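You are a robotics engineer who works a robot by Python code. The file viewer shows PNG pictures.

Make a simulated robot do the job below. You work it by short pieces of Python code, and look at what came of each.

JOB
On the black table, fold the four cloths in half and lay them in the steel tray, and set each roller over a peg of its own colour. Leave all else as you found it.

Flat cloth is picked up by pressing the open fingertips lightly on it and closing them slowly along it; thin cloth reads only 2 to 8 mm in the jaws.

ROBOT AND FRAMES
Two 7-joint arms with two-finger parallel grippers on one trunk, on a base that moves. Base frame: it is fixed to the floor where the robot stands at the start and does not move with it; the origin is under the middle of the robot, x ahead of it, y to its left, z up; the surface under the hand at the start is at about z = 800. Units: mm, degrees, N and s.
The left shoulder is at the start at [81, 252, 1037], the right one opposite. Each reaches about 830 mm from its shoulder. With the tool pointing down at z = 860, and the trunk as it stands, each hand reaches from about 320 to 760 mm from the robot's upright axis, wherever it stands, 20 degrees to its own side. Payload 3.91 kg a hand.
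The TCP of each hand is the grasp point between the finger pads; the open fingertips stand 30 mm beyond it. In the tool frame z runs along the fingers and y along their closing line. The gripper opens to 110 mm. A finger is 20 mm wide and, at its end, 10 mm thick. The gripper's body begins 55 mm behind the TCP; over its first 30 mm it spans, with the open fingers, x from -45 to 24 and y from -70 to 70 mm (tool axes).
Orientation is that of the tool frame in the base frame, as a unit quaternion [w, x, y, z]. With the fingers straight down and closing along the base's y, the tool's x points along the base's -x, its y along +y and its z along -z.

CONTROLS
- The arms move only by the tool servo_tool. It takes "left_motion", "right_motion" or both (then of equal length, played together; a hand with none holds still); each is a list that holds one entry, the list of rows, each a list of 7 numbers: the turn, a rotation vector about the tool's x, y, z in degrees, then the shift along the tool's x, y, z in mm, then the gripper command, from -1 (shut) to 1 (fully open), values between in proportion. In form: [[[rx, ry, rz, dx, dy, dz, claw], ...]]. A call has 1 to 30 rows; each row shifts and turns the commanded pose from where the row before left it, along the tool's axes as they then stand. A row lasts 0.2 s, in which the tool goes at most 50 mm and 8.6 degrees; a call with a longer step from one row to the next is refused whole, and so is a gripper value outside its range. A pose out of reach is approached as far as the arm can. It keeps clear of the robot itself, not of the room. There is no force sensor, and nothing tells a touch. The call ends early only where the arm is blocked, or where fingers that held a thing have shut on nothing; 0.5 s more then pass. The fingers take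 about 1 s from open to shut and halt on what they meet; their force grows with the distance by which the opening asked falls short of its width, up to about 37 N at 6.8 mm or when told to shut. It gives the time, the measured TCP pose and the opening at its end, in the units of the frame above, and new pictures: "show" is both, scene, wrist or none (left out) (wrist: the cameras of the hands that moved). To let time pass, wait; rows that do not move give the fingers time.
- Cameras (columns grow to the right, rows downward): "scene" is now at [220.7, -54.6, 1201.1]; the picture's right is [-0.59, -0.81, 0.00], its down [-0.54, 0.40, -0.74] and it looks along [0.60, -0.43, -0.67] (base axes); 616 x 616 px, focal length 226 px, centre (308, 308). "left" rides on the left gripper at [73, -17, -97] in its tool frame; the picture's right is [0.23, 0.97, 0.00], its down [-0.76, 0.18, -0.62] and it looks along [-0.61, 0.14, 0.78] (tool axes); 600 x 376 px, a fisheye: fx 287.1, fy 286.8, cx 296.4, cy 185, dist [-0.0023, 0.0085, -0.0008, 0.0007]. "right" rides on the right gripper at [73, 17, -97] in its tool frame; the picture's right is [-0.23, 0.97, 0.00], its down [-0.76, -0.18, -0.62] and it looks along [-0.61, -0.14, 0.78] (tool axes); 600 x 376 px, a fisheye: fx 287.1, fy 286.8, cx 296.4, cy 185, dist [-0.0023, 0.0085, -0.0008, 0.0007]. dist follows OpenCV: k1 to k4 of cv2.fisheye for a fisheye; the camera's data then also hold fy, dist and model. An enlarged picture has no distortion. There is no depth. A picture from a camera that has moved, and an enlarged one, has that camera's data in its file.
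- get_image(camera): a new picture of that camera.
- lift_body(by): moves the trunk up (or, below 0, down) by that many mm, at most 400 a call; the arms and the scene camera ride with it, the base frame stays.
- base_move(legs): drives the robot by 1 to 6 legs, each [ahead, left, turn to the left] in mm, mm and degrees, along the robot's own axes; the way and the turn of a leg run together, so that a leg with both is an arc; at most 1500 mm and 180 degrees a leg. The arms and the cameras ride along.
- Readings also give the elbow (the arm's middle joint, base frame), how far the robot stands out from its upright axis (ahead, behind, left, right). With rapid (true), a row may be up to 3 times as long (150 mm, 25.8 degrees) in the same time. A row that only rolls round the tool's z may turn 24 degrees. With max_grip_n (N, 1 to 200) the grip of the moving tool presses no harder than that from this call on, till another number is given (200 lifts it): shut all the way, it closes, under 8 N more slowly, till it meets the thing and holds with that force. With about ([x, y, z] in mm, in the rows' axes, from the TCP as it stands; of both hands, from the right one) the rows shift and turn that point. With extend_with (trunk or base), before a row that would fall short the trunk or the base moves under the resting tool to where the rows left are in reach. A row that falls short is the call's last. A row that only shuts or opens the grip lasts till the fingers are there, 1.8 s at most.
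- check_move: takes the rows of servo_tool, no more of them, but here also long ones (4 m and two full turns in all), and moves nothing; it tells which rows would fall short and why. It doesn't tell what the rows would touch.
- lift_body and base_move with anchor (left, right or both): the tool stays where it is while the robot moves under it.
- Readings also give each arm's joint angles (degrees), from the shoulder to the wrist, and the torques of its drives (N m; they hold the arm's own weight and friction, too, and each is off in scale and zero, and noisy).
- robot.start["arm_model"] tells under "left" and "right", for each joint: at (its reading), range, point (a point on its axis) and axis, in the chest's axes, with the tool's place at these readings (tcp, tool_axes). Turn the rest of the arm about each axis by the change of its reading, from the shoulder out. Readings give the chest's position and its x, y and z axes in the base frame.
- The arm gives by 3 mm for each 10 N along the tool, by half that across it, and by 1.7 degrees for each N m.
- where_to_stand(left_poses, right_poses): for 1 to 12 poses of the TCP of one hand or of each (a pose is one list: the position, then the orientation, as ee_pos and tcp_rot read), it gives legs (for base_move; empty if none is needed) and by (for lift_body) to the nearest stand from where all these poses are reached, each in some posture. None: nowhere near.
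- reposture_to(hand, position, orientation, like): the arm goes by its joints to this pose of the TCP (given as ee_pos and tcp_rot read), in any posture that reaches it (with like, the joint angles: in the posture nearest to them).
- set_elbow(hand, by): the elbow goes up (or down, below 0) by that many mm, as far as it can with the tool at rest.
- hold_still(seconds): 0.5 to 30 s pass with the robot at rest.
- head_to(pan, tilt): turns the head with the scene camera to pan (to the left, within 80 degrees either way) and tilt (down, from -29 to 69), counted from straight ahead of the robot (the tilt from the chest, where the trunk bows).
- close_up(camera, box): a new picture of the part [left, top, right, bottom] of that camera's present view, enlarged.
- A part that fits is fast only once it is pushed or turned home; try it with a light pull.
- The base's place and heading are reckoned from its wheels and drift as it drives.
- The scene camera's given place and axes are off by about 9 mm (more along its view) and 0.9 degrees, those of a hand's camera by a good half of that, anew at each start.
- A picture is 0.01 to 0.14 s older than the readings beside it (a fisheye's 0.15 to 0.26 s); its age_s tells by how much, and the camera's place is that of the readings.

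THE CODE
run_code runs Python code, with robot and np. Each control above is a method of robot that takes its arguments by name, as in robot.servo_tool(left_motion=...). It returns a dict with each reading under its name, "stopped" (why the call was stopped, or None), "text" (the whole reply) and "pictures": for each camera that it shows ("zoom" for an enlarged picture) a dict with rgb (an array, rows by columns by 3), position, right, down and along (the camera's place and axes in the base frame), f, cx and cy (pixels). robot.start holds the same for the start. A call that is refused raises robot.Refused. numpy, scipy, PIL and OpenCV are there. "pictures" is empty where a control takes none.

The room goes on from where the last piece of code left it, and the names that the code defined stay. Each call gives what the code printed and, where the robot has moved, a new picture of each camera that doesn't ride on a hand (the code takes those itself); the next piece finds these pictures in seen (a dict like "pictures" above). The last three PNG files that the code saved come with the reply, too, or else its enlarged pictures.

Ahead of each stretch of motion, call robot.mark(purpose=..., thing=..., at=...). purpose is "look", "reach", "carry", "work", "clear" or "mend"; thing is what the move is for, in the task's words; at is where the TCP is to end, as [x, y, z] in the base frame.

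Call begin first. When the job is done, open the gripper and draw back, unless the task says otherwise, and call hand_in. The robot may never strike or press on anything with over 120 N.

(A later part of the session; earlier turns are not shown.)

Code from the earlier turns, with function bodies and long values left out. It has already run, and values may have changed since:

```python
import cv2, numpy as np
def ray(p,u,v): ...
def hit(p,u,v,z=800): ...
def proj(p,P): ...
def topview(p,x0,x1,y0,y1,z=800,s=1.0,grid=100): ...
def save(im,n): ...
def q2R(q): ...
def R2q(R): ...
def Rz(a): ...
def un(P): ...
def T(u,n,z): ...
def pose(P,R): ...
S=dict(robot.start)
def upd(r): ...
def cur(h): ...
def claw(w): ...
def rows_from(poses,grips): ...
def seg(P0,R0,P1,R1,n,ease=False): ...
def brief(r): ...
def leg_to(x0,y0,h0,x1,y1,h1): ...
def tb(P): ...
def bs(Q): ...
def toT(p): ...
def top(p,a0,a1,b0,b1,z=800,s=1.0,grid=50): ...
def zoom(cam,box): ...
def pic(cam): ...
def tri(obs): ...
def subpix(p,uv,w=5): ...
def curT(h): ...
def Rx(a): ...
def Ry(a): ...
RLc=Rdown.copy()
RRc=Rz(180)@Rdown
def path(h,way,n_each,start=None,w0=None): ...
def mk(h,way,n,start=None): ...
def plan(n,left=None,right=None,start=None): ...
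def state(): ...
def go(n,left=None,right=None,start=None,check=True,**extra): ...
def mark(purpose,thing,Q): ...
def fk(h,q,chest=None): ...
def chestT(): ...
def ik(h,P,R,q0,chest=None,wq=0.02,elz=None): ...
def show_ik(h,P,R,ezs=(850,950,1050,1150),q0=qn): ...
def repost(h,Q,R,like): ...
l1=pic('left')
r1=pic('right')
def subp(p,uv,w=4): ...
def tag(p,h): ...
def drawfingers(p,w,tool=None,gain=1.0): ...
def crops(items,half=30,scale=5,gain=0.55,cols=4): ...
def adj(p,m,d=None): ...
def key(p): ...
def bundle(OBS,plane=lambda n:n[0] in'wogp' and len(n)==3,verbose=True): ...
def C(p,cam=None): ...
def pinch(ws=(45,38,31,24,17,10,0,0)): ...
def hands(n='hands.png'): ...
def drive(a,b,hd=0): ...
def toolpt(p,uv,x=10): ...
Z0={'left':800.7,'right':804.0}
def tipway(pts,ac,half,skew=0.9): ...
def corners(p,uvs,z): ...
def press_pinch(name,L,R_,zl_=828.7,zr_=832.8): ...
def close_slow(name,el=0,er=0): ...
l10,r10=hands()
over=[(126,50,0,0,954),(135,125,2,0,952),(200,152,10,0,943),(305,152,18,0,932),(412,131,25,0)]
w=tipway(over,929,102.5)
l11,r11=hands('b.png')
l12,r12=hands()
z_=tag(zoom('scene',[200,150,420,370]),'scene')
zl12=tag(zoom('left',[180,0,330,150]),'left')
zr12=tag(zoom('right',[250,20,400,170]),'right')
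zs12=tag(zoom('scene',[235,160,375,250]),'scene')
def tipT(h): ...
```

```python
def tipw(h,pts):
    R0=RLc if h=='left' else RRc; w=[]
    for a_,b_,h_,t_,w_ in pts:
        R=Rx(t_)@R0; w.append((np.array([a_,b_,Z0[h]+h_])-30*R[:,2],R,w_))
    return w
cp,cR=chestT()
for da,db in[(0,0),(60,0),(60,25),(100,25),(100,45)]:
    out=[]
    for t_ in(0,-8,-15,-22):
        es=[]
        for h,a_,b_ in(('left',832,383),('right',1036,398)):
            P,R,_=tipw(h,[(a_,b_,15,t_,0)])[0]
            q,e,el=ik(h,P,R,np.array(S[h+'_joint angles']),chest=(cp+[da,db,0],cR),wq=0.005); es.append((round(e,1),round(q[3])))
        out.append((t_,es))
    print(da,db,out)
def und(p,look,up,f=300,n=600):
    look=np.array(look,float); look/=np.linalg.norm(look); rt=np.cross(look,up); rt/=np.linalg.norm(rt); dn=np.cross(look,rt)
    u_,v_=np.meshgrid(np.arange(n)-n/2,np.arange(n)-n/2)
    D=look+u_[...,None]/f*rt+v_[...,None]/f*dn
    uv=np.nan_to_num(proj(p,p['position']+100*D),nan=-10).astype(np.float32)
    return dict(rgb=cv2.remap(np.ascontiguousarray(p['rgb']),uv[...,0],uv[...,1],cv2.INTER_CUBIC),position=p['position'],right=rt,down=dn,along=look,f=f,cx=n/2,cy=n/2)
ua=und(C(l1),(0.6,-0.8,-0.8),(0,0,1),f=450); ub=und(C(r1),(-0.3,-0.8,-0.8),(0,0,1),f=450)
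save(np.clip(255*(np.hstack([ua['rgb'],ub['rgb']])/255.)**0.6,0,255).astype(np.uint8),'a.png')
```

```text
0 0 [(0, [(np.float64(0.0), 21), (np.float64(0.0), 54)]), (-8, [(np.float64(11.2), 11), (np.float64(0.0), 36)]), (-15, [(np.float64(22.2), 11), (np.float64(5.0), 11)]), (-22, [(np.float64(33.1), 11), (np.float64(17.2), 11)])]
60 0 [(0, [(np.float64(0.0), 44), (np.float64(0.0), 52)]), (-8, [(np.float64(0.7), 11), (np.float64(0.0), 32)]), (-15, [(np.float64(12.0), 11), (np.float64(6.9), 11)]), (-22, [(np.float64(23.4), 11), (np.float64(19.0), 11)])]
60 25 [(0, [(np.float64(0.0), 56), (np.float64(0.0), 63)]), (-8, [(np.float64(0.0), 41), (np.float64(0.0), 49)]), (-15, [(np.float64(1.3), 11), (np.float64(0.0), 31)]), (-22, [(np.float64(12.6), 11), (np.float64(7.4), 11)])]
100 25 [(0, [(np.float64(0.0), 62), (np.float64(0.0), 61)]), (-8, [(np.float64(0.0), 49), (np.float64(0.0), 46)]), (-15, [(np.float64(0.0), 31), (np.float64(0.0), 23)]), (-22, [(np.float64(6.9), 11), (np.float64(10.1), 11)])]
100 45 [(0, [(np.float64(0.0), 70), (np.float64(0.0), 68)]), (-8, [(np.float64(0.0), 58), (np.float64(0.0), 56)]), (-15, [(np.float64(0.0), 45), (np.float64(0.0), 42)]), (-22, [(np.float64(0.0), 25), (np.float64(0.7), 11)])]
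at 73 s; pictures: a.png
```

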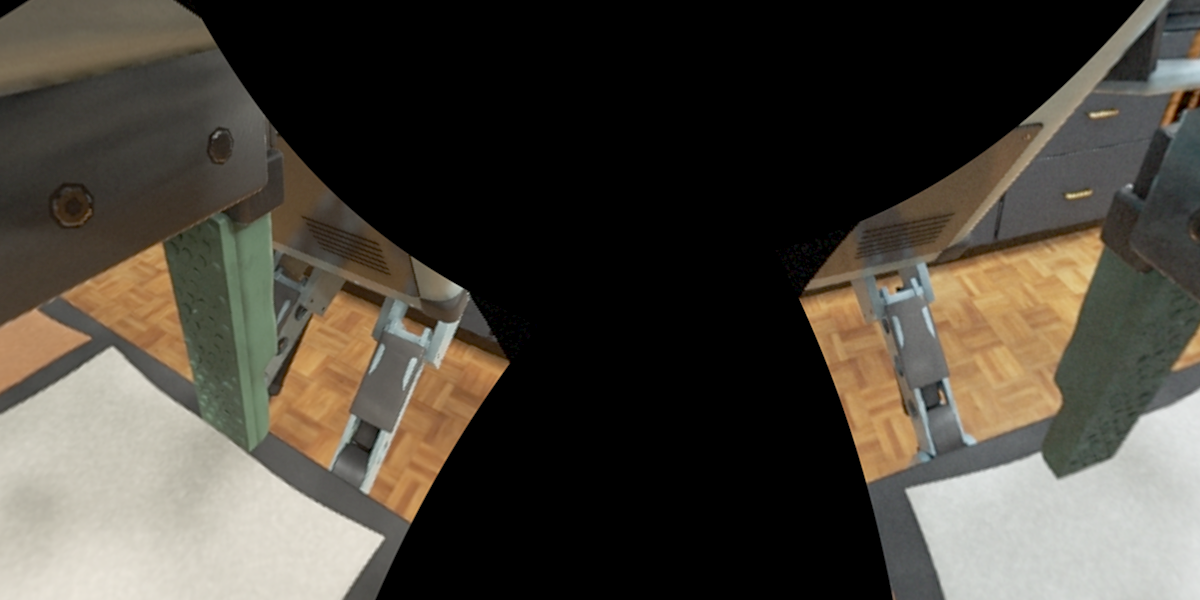

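```python
wl=tipw('left',[(824,365,156,14,0),(823,296,160,0,0)]); wr=tipw('right',[(1028,369,150,14,0),(1027,300,152,0,0)])
mark('mend','purple cloth',wr[-1][0])
r=go([3,4],left=wl,right=wr)
x,y,h=S['robot x, y, heading']; Bq=bs([893,-230,0])
r=upd(robot.base_move(legs=[leg_to(x,y,h,Bq[0],Bq[1],h)],anchor='both')); state()
l13,r13=hands()
z_=tag(zoom('scene',[150,170,390,410]),'scene'); save(z_['rgb'],'a.png')
```

```text
left [823.7 295.2 990. ] x [-1.    -0.004  0.002] z [-0.002  0.008 -1.   ] w 2.6 q [137.7, 2.4, -85.0, 63.3, 99.7, -100.9, -26.5] elb [ 569.  133. 1116.]
  right [1028.1  299.6  985.6] x [ 1.     0.004 -0.002] z [-0.002  0.002 -1.   ] w 2.9 q [135.2, 36.2, -82.8, 83.4, 97.7, -104.6, -42.4] elb [1227.   78. 1094.]
  base [ 797.4 -275.7] -1.0 chest [ 799. -211. 1045.] t 75.4 stopped None
  left [822.7 294.9 989.9] x [-1.    -0.004  0.001] z [-0.001  0.004 -1.   ] w 2.6 q [136.2, 21.8, -81.8, 89.6, 101.4, -102.6, -19.0] elb [ 550.  168. 1107.]
  right [1025.9  299.4  986.6] x [1.    0.004 0.001] z [ 0.001  0.004 -1.   ] w 2.9 q [135.5, 28.3, -81.7, 91.8, 100.7, -103.3, -25.7] elb [1282.  144. 1100.]
  base [ 893.6 -232.4] -1.2 chest [ 893. -166. 1045.] t 78.2 stopped None
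at 79 s; pictures: scene, hands.png, a.png
```

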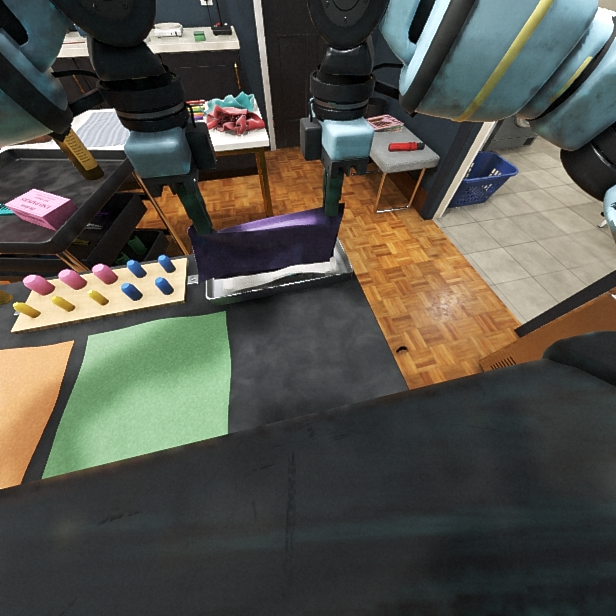

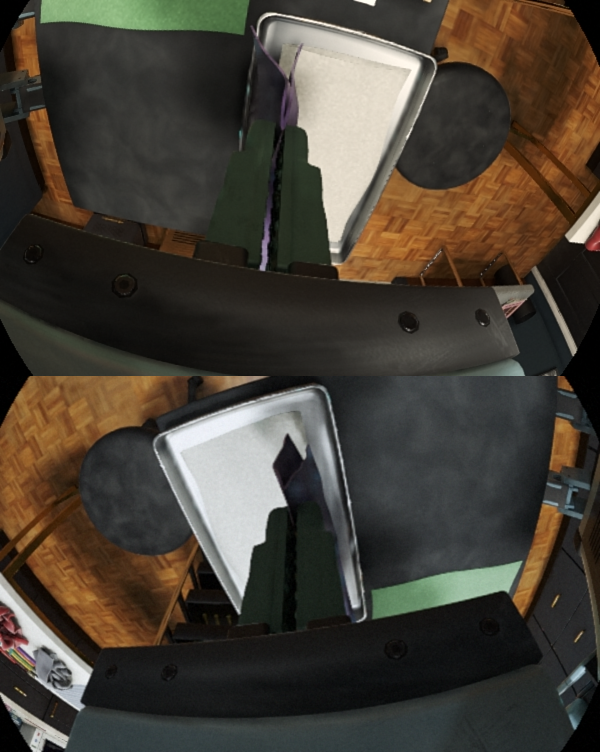

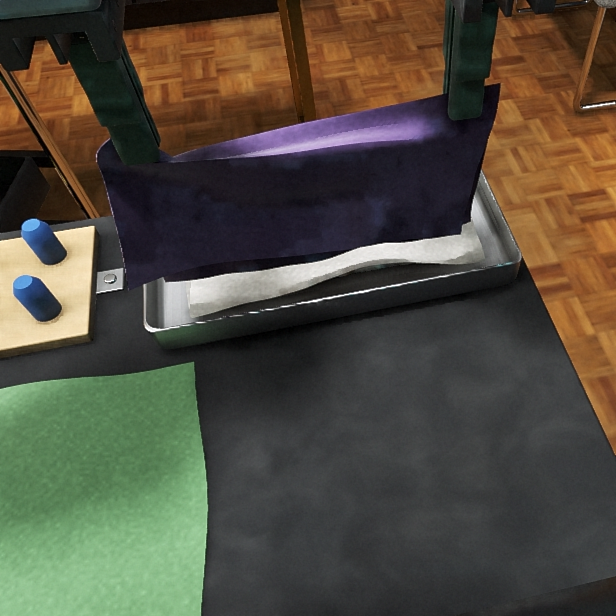

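```python
zl13=tag(zoom('left',[220,0,380,160]),'left'); zr13=tag(zoom('right',[220,10,380,170]),'right')
zs13=tag(zoom('scene',[185,190,365,320]),'scene')
def br(im,g=0.6): return np.clip(255*(im/255.)**g,0,255).astype(np.uint8)
save(br(np.hstack([zl13['rgb'],zr13['rgb']]),0.7),'a.png'); save(br(zs13['rgb']),'b.png')
save(np.vstack([top(C(l13),740,1100,220,470,z=832,s=0.7),top(C(r13),740,1100,220,470,z=832,s=0.7),top(C(zs13),740,1100,220,470,z=832,s=0.7)]),'top.png')
```

```text
at 79 s; pictures: a.png, b.png, top.png
```

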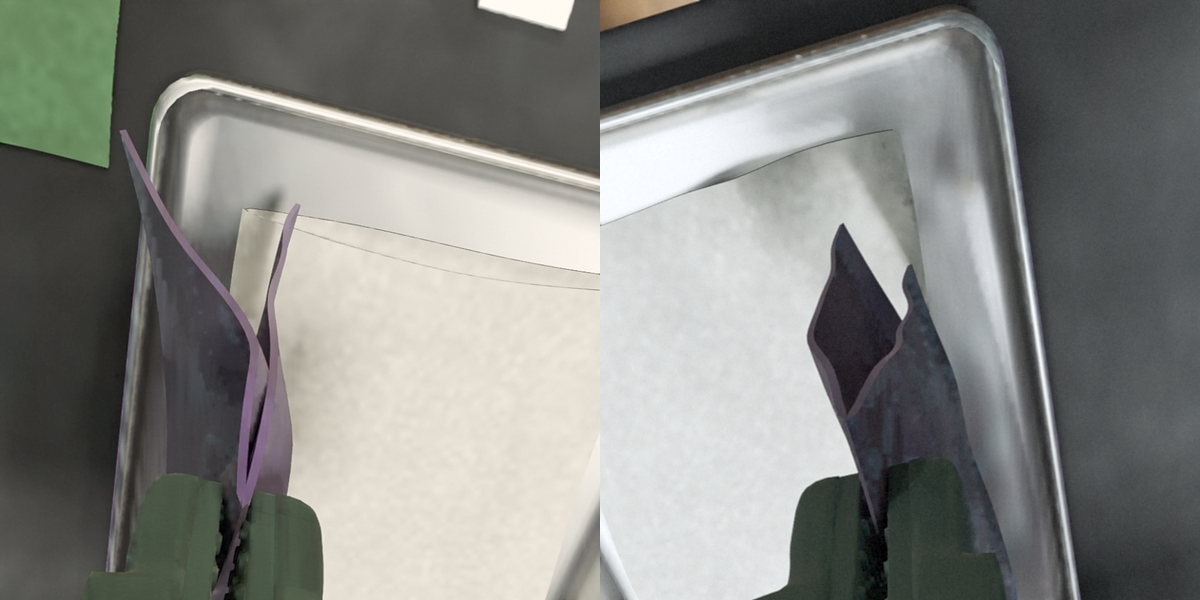

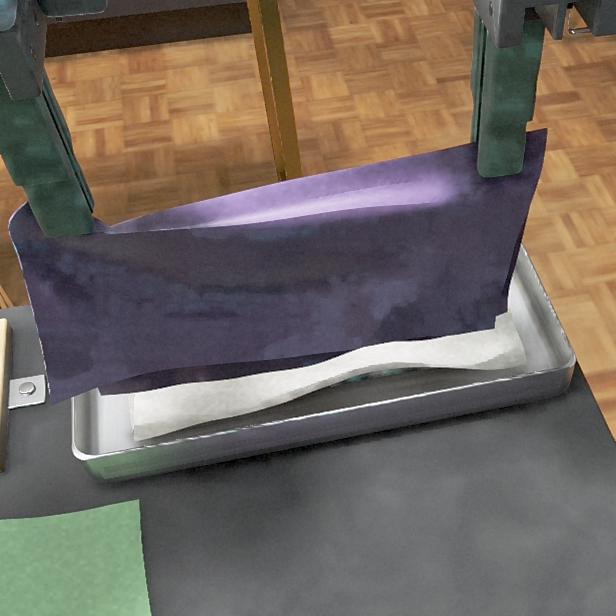

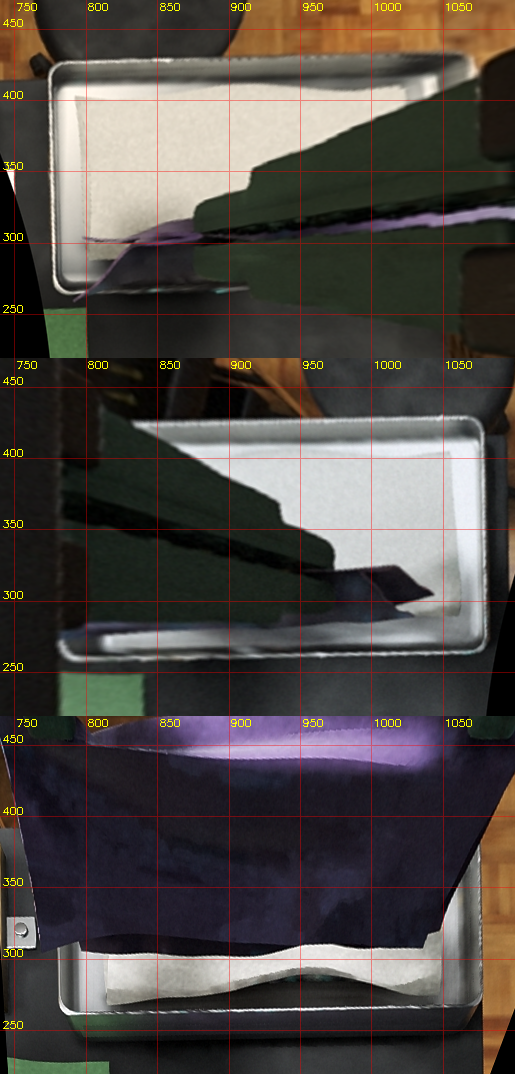

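```python
for nm,a,p,b in[('near L',(50,403),zl13,(122,130)),('far L',(101,395),zl13,(297,205)),('near R',(494,327),zr13,(311,265)),('far R',(508,312),zr13,(243,224))]:
    X,e=tri([(C(zs13),a),(C(p),b)]); print(nm,X.round(1),e,'from tip',(X-tipT(p['cam'])).round(1))
save(np.vstack([top(C(p),760,1100,250,450,z=806,s=0.6,grid=25) for p in(l12,r12,l11,zs12)]),'top.png')
print([C(p)['position'].round() for p in(l12,r12,l11,zs12)])
```

```text
near L [786.1 263.7 877.6] [0.9, 0.9] from tip [-36.6 -31.3 -82.3]
far L [797.5 302.2 835.6] [0.7, 0.7] from tip [ -25.2    7.2 -124.3]
near R [1031.8  293.3  847. ] [1.8, 1.8] from tip [   5.9   -6.2 -109.6]
far R [1044.5  307.5  843.4] [1.3, 1.3] from tip [  18.6    7.9 -113.2]
[array([ 761.,  356., 1034.]), array([1103.,  346., 1041.]), array([ 785.,  124., 1037.]), array([ 817.,  -63., 1184.])]
at 79 s; pictures: top.png
```

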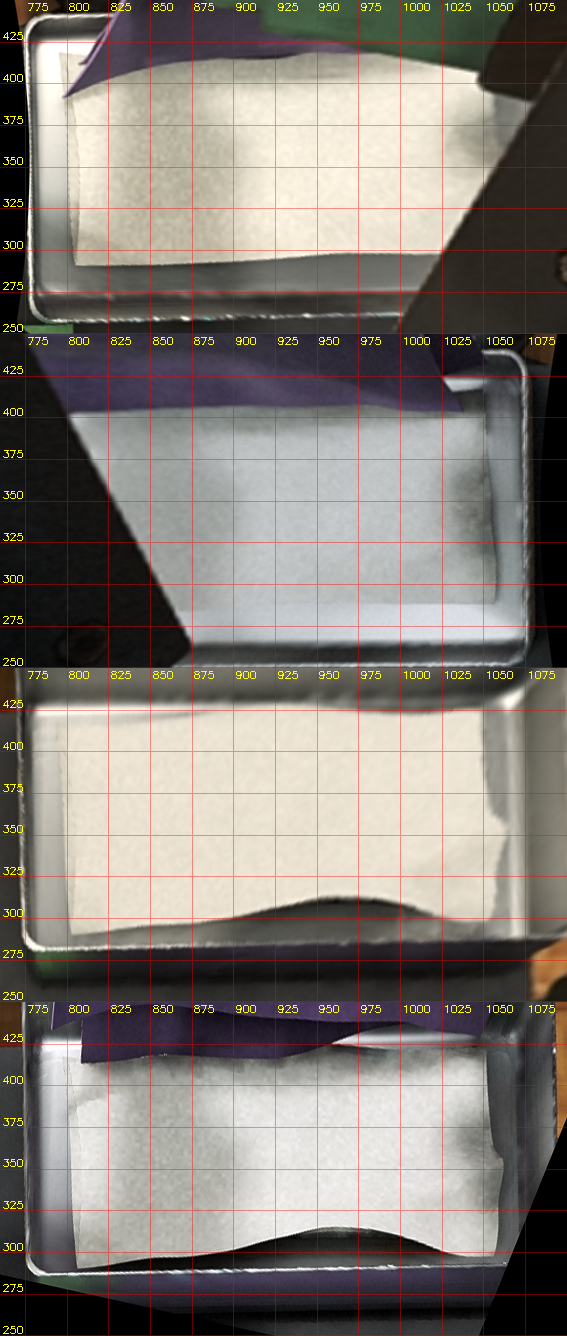

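```python
PL=[(826,280,141,0,0),(827,280,126,0,0),(827,291,122,0,0),(828,301,113,-2,0),(829,309,99,-4,0),(830,319,80,-7,0),(831,333,60,-10,0),(832,350,43,-13,0),(833,369,27,-16,0),(833,384,17,-18,0)]
PR=[(1030,277,128,0,0),(1031,277,112,0,0),(1031,288,108,0,0),(1032,299,100,-2,0),(1033,311,89,-4,0),(1034,325,74,-7,0),(1035,341,58,-10,0),(1036,359,42,-13,0),(1037,378,26,-16,0),(1037,393,17,-18,0)]
wl=tipw('left',PL); wr=tipw('right',PR)
print(robot.check_move(**plan([3,3]+[1]*8,left=wl,right=wr))['text'])
mark('carry','purple cloth',wr[-1][0])
r=go([3,3,1,1,1,1],left=wl[:6],right=wr[:6])
l14,r14=hands()
z_=tag(zoom('scene',[150,170,390,410]),'scene'); save(br(z_['rgb'],0.7),'a.png')
```

```text
every row is in reach
  left [830.  322.4 909.9] x [-1.    -0.001 -0.001] z [ 0.001 -0.124 -0.992] w 2.6 q [127.6, 18.1, -84.4, 79.8, 98.8, -100.3, -25.9] elb [ 572.  181. 1058.]
  right [1033.9  328.2  907.8] x [ 1.     0.005 -0.001] z [ 0.    -0.126 -0.992] w 2.9 q [127.1, 25.9, -84.2, 82.4, 98.2, -101.5, -33.4] elb [1269.  156. 1055.]
  base [ 893.7 -232.2] -1.2 chest [ 894. -166. 1046.] t 81.8 stopped None
at 82 s; pictures: scene, hands.png, a.png
```

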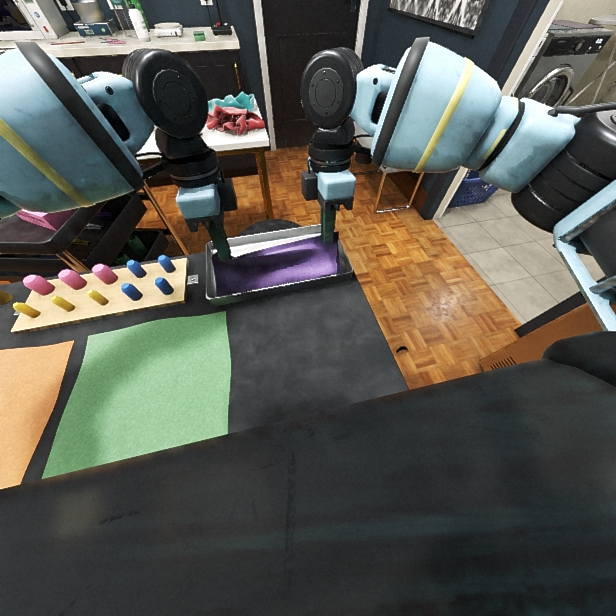

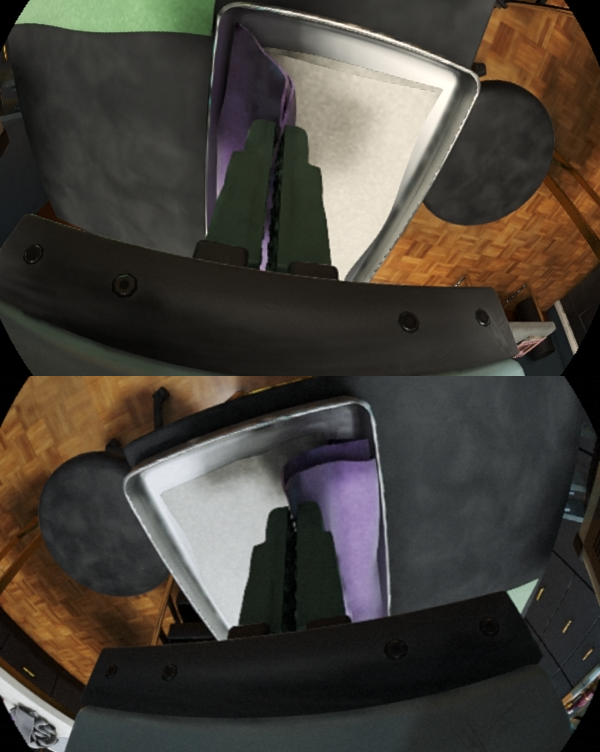

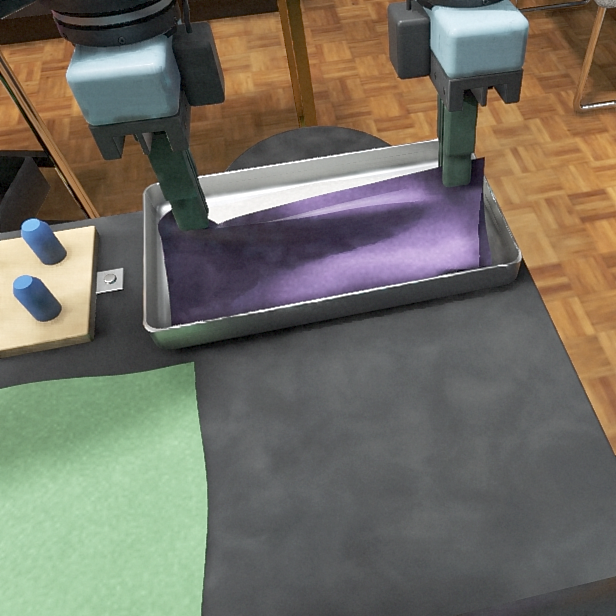

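```python
a=tag(zoom('left',[190,0,350,160]),'left'); b=tag(zoom('right',[250,10,410,170]),'right')
save(br(np.hstack([a['rgb'],b['rgb']]),0.6),'a.png')
save(br(np.hstack([top(C(a),760,900,240,380,z=806,s=0.3,grid=20),top(C(b),960,1100,240,380,z=808,s=0.3,grid=20)]),0.6),'top.png')
```

```text
at 82 s; pictures: a.png, top.png
```

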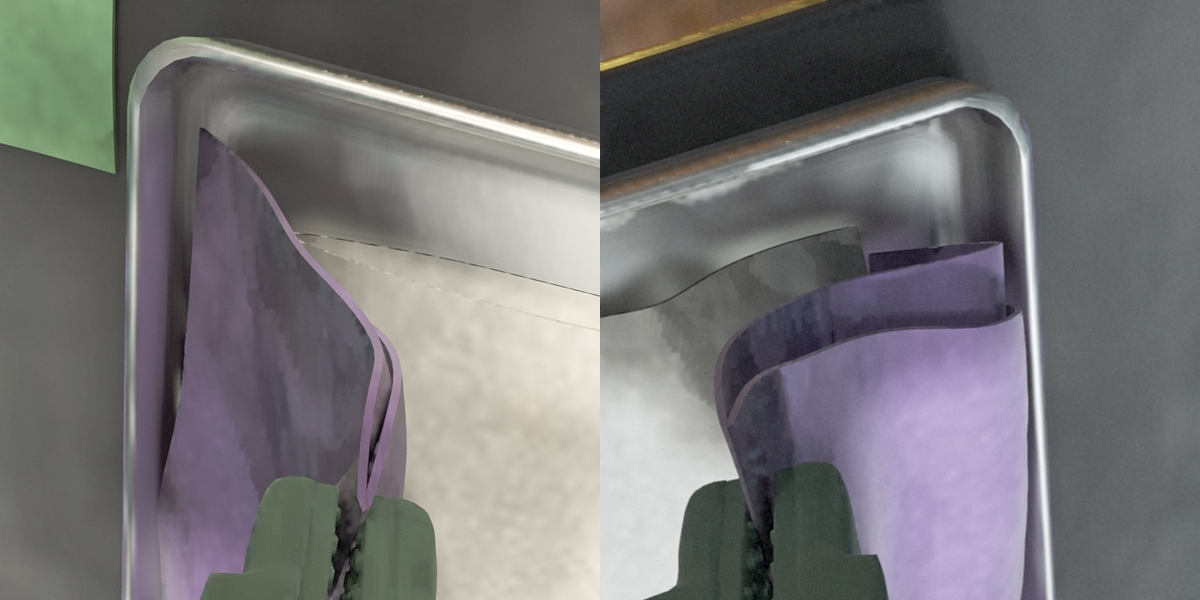

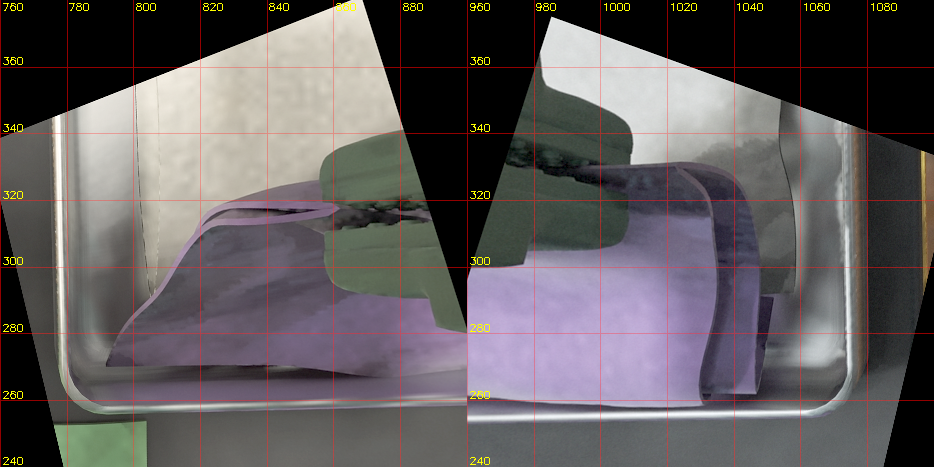

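```python
PL=[(832,330,61,-10,0),(834,345,44,-13,0),(836,361,28,-16,0),(837,373,18,-18,0)]
PR=[(1036,338,58,-10,0),(1038,353,42,-13,0),(1040,369,27,-16,0),(1041,382,17,-18,0)]
wl=tipw('left',PL); wr=tipw('right',PR)
mark('carry','purple cloth',wr[-1][0])
r=go([1,1,1,2],left=wl,right=wr)
l15,r15=hands()
def ends():
    a=tag(zoom('left',[150,0,390,240]),'left'); b=tag(zoom('right',[200,0,440,240]),'right')
    save(br(np.hstack([a['rgb'],b['rgb']]),0.7),'a.png')
    save(br(np.hstack([top(C(a),760,900,240,440,z=808,s=0.35,grid=20),top(C(b),960,1100,240,440,z=810,s=0.35,grid=20)]),0.7),'top.png')
ends()
```

```text
left [837.6 381.7 848.2] x [-1.    -0.003 -0.   ] z [ 0.001 -0.305 -0.952] w 2.6 q [122.7, 3.3, -88.0, 43.5, 99.7, -103.7, -47.3] elb [ 658.  188. 1028.]
  right [1041.4  390.9  849.5] x [ 1.    -0.005  0.002] z [ 0.    -0.306 -0.952] w 2.9 q [122.8, 11.6, -88.0, 46.6, 98.3, -105.3, -54.2] elb [1188.  178. 1028.]
  base [ 893.7 -232.3] -1.2 chest [ 893. -166. 1045.] t 83.5 stopped None
at 84 s; pictures: scene, hands.png, a.png, top.png
```

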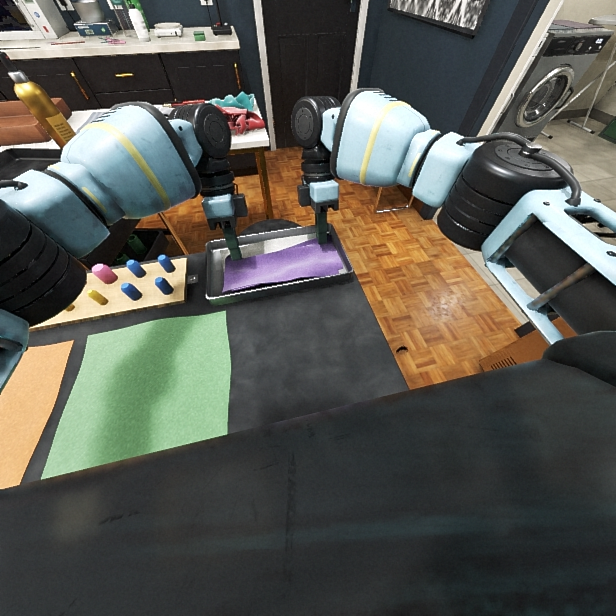

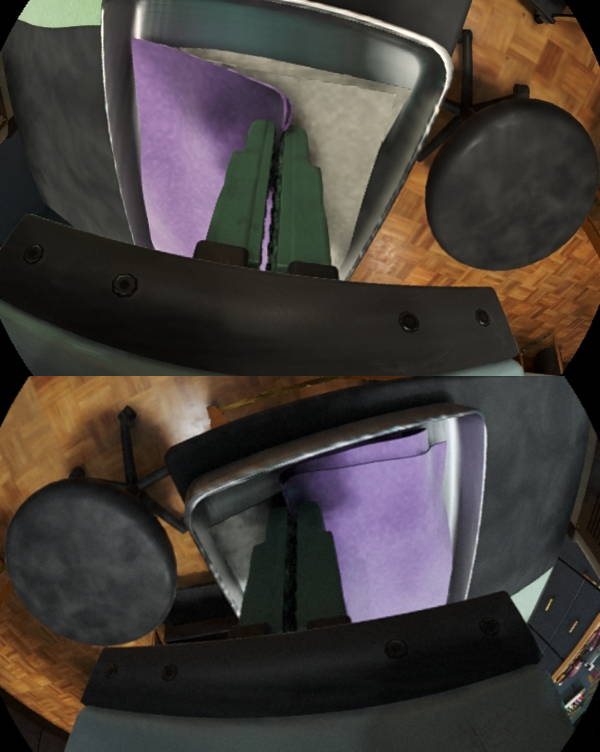

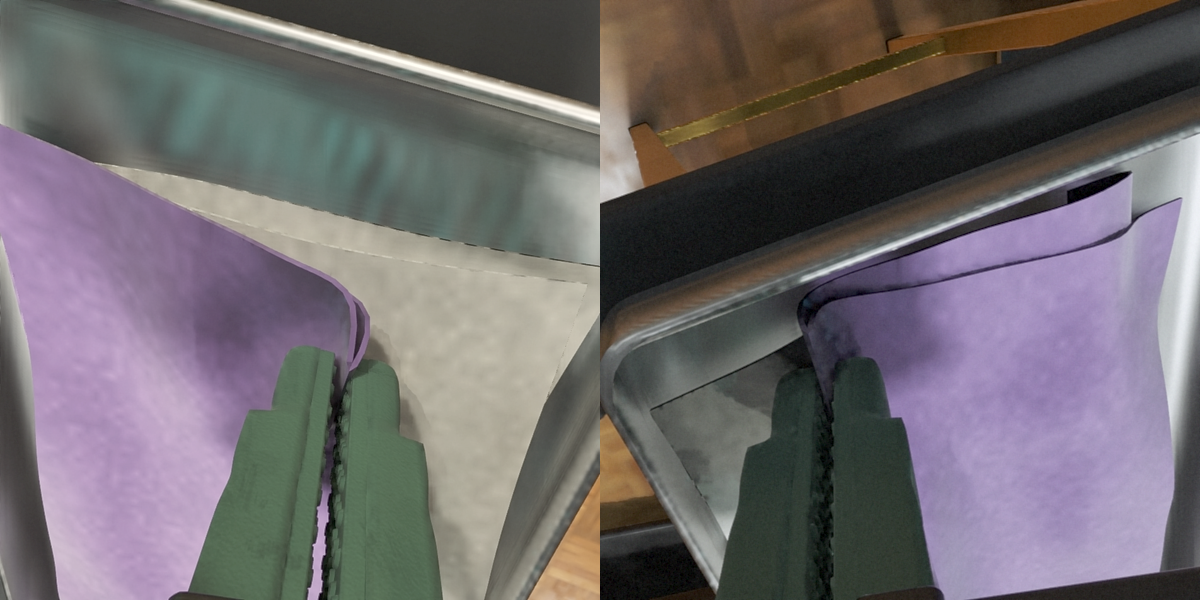

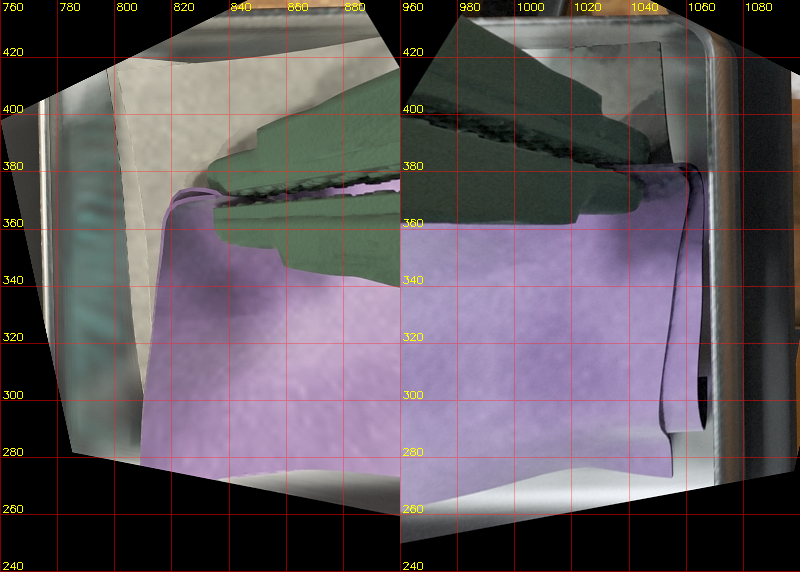

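```python
PL=[(835,350,58,-12,0),(831,308,120,-5,0),(828,265,170,0,0),(828,234,160,0,0),(828,238,138,-3,0),(828,275,128,-8,0),(828,315,113,-12,0),(828,350,101,-15,0),(828,372,92,-17,0)]
PR=[(1039,358,52,-12,0),(1035,312,110,-5,0),(1032,263,158,0,0),(1032,230,148,0,0),(1032,234,125,-3,0),(1032,271,116,-8,0),(1032,310,102,-12,0),(1032,342,91,-15,0),(1032,363,82,-17,0)]
wl=tipw('left',PL); wr=tipw('right',PR)
mark('mend','purple cloth',wr[-1][0])
r=go([2,3,3,2,2,2,2,2,2],left=wl,right=wr)
l16,r16=hands()
def ends(bl=[110,0,350,240],brr=[240,0,480,240],zz=808):
    a=tag(zoom('left',bl),'left'); b=tag(zoom('right',brr),'right')
    save(br(np.hstack([a['rgb'],b['rgb']]),0.7),'a.png')
    save(br(np.hstack([top(C(a),760,900,240,440,z=zz,s=0.35,grid=20),top(C(b),960,1100,240,440,z=zz+2,s=0.35,grid=20)]),0.7),'top.png')
ends()
```

```text
left [827.8 381.8 920.9] x [-1.     0.001 -0.001] z [ 0.001 -0.297 -0.955] w 2.6 q [129.9, 4.5, -89.4, 44.0, 105.2, -107.9, -47.1] elb [ 651.  186. 1073.]
  right [1032.6  372.8  914.2] x [ 1.    -0.003 -0.001] z [-0.002 -0.293 -0.956] w 2.9 q [129.3, 14.4, -89.4, 54.6, 104.7, -107.7, -48.1] elb [1205.  173. 1069.]
  base [ 893.7 -232.3] -1.2 chest [ 893. -166. 1048.] t 87.9 stopped None
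at 88 s; pictures: scene, hands.png, a.png, top.png
```

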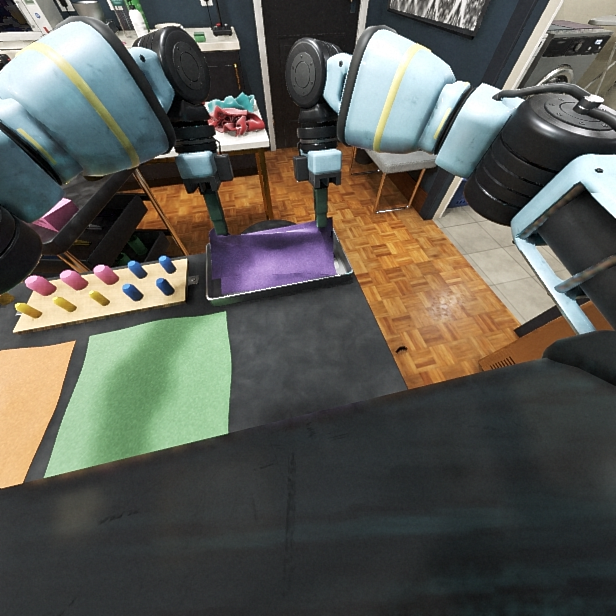

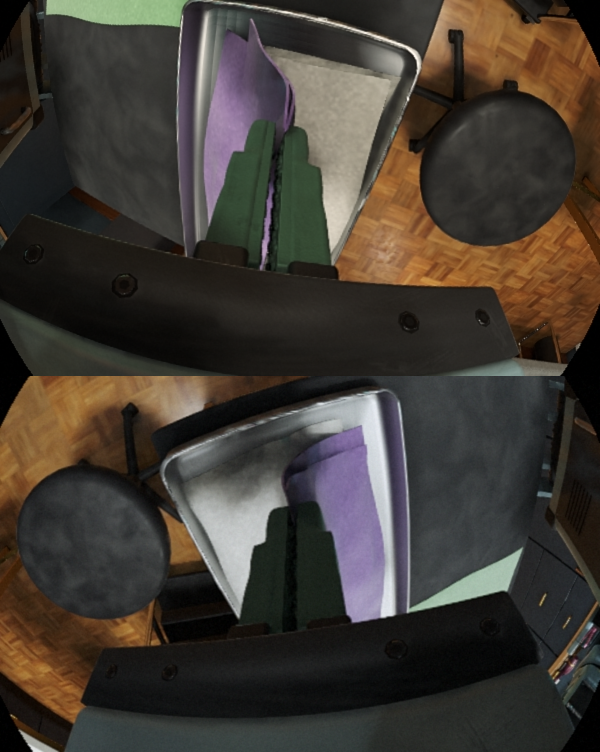

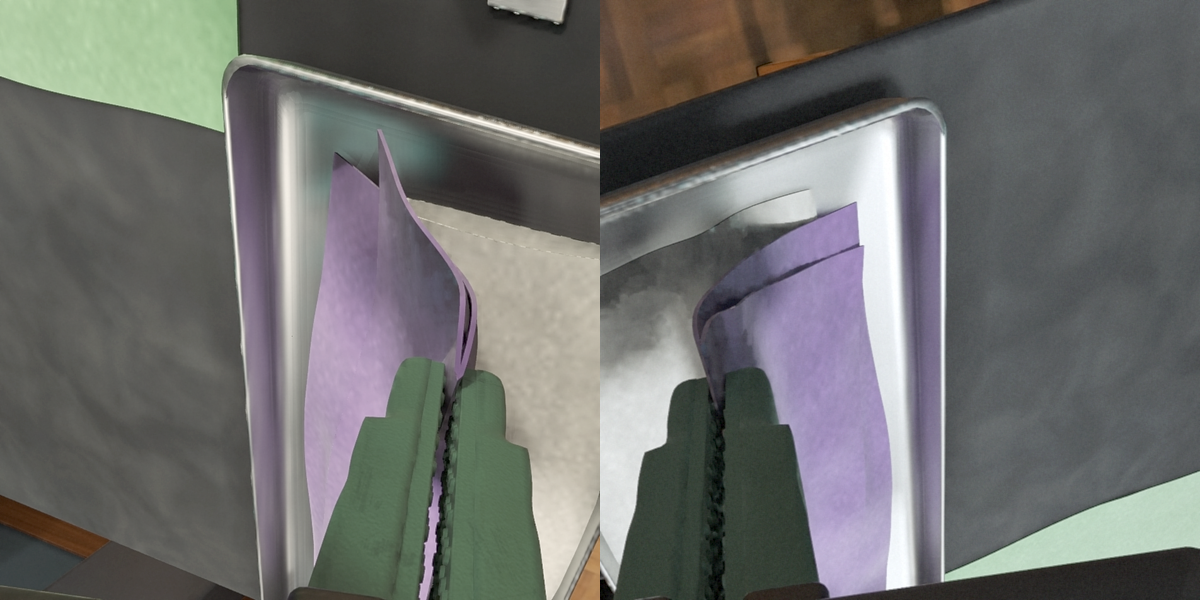

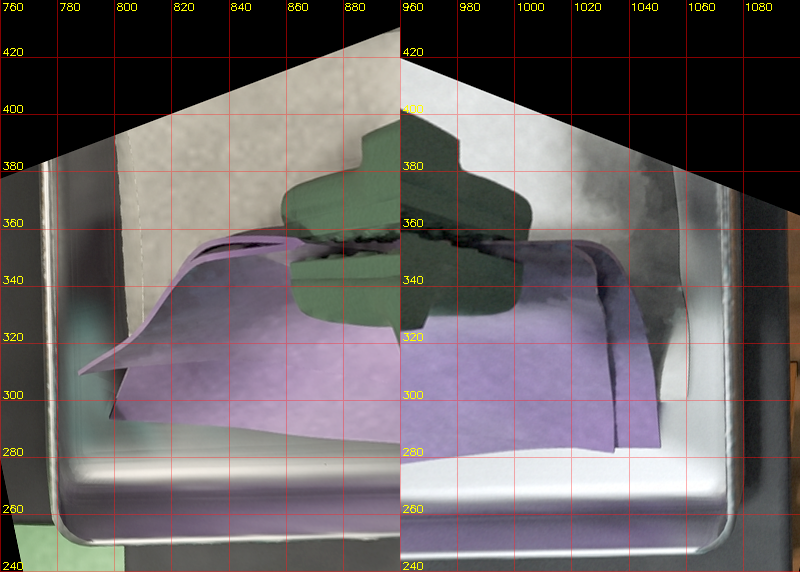

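```python
PL=[(828,373,72,-17,0),(828,376,52,-17,0),(828,381,33,-18,0),(828,386,20,-18,0)]
PR=[(1032,370,64,-17,0),(1032,378,46,-17,0),(1032,386,29,-18,0),(1032,392,18,-18,0)]
wl=tipw('left',PL); wr=tipw('right',PR)
mark('carry','purple cloth',wr[-1][0])
r=go([2,1,1,2],left=wl,right=wr)
l17,r17=hands()
ends()
```

```text
left [828.  395.5 850.3] x [-1.    -0.     0.003] z [-0.003 -0.307 -0.952] w 2.6 q [123.3, 0.7, -90.5, 35.6, 100.7, -103.9, -53.0] elb [ 673.  187. 1034.]
  right [1031.5  400.6  851.8] x [1.    0.004 0.004] z [ 0.005 -0.304 -0.953] w 2.9 q [123.6, 7.4, -90.8, 39.4, 99.7, -104.6, -58.0] elb [1164.  180. 1036.]
  base [ 893.7 -232.3] -1.2 chest [ 893. -167. 1048.] t 89.9 stopped None
at 90 s; pictures: scene, hands.png, a.png, top.png
```

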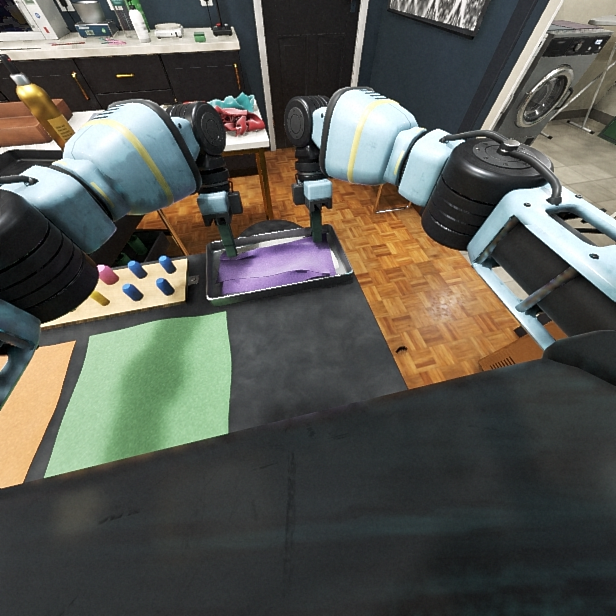

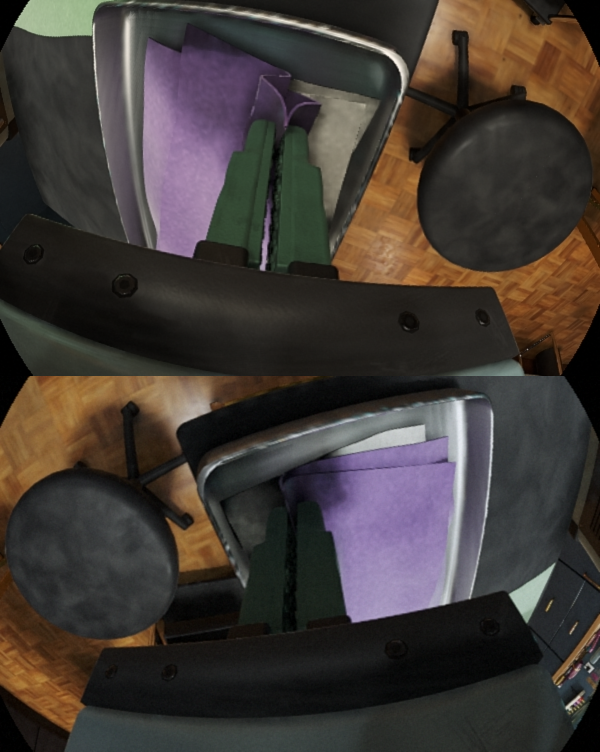

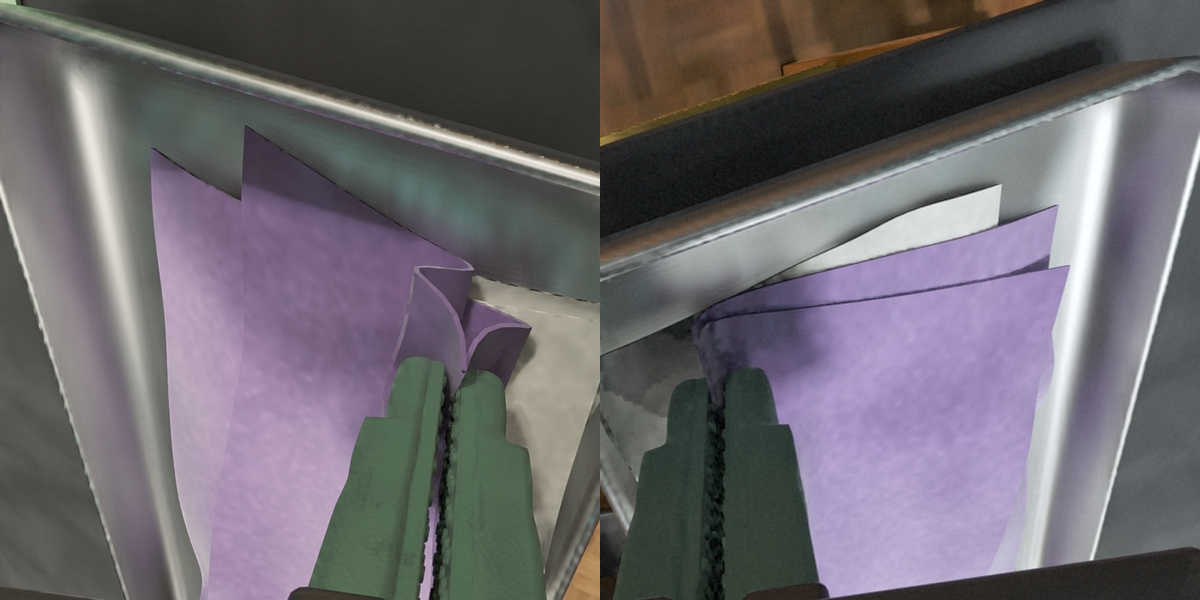

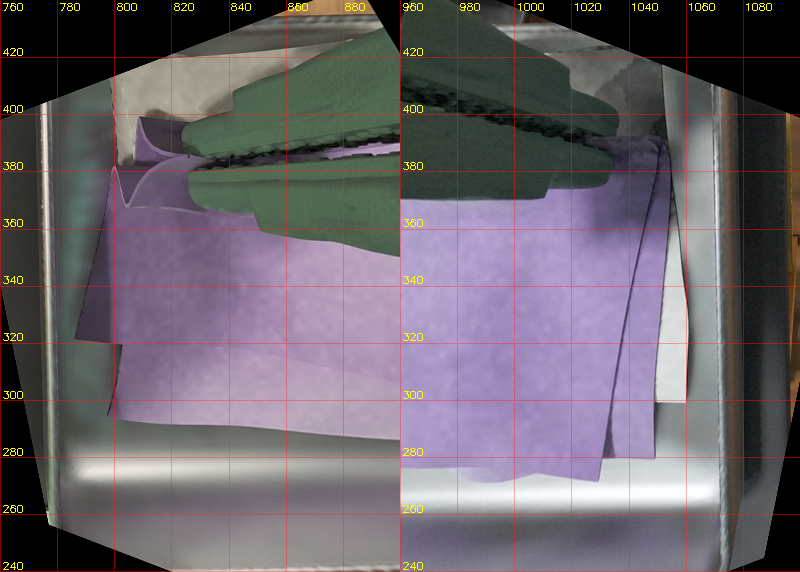

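```python
PL=[(829,368,48,-15,0),(830,345,78,-12,0),(831,324,103,-10,0)]
PR=[(1033,365,42,-15,0),(1034,335,70,-12,0),(1035,308,96,-10,0)]
wl=tipw('left',PL); wr=tipw('right',PR)
mark('mend','purple cloth',wr[-1][0])
r=go([2,2,2],left=wl,right=wr)
l18,r18=hands()
ends([150,0,350,200],[250,0,450,200])
```

```text
left [830.4 329.  932.7] x [-1.    -0.    -0.003] z [ 0.003 -0.17  -0.985] w 2.6 q [131.9, 16.2, -87.5, 74.1, 104.9, -101.4, -29.4] elb [ 583.  180. 1081.]
  right [1035.5  313.5  929.9] x [ 1.    -0.004 -0.002] z [-0.002 -0.177 -0.984] w 2.9 q [131.5, 26.5, -87.4, 83.1, 104.8, -102.3, -32.2] elb [1273.  153. 1077.]
  base [ 893.7 -232.3] -1.2 chest [ 893. -166. 1046.] t 91.6 stopped None
at 92 s; pictures: scene, hands.png, a.png, top.png
```

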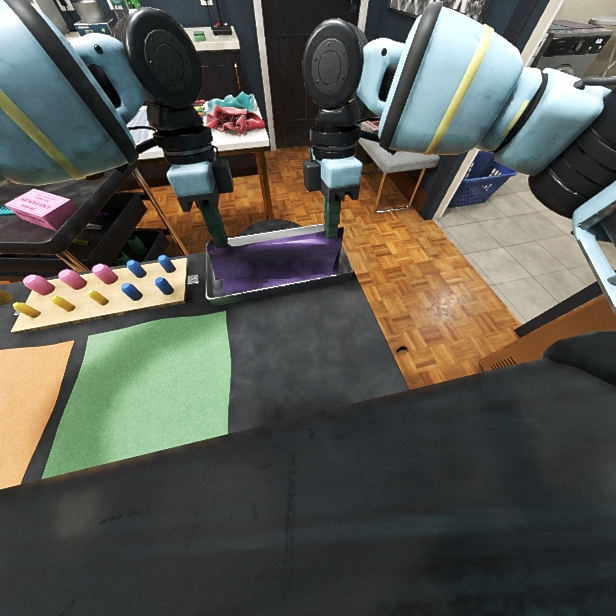

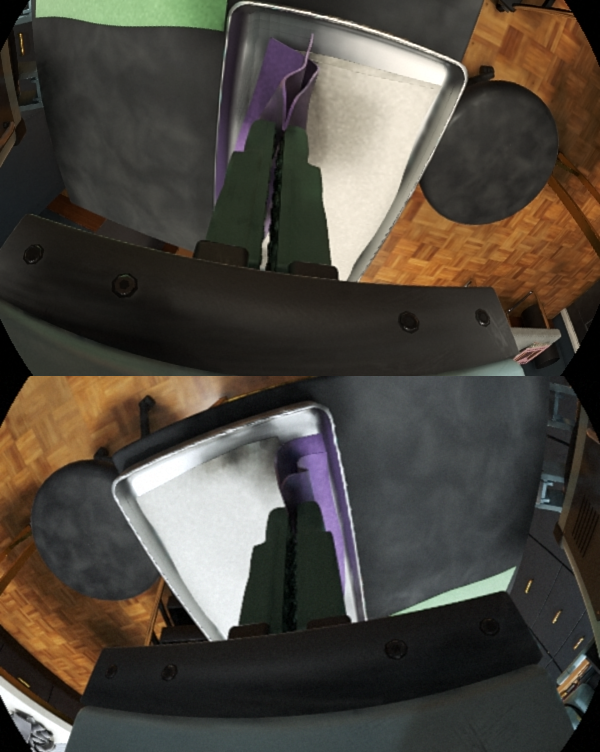

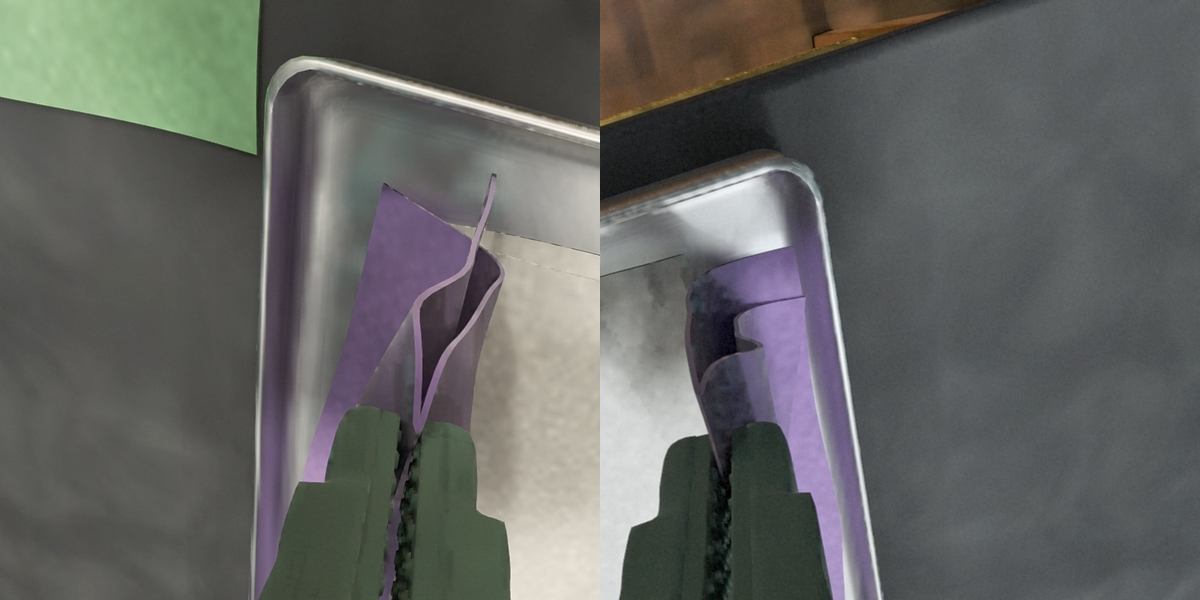

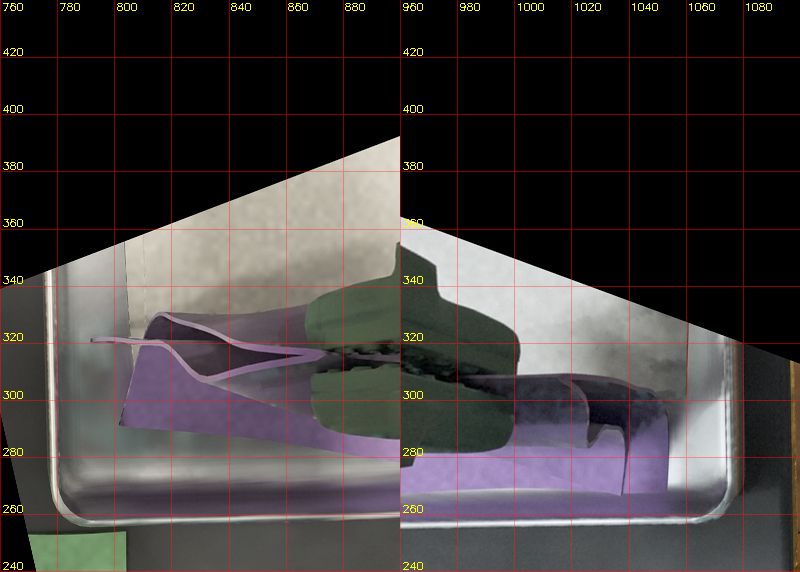

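```python
z_=tag(zoom('scene',[195,215,285,305]),'scene'); save(br(z_['rgb'],0.5),'a.png')
a=tag(zoom('left',[240,10,360,130]),'left'); save(br(a['rgb'],0.6),'b.png')
d=ray(C(l18),312,33); o=C(l18)['position']
for zz in(804,812,820,830):
    X=o+d*(zz-o[2])/d[2]; print(zz,X.round(1),proj(C(z_),X).round())
```

```text
804 [791.6 319.2 804. ] [147. 476.]
812 [790.6 319.9 812. ] [135. 458.]
820 [789.6 320.6 820. ] [122. 440.]
830 [788.3 321.5 830. ] [106. 417.]
at 92 s; pictures: a.png, b.png
```

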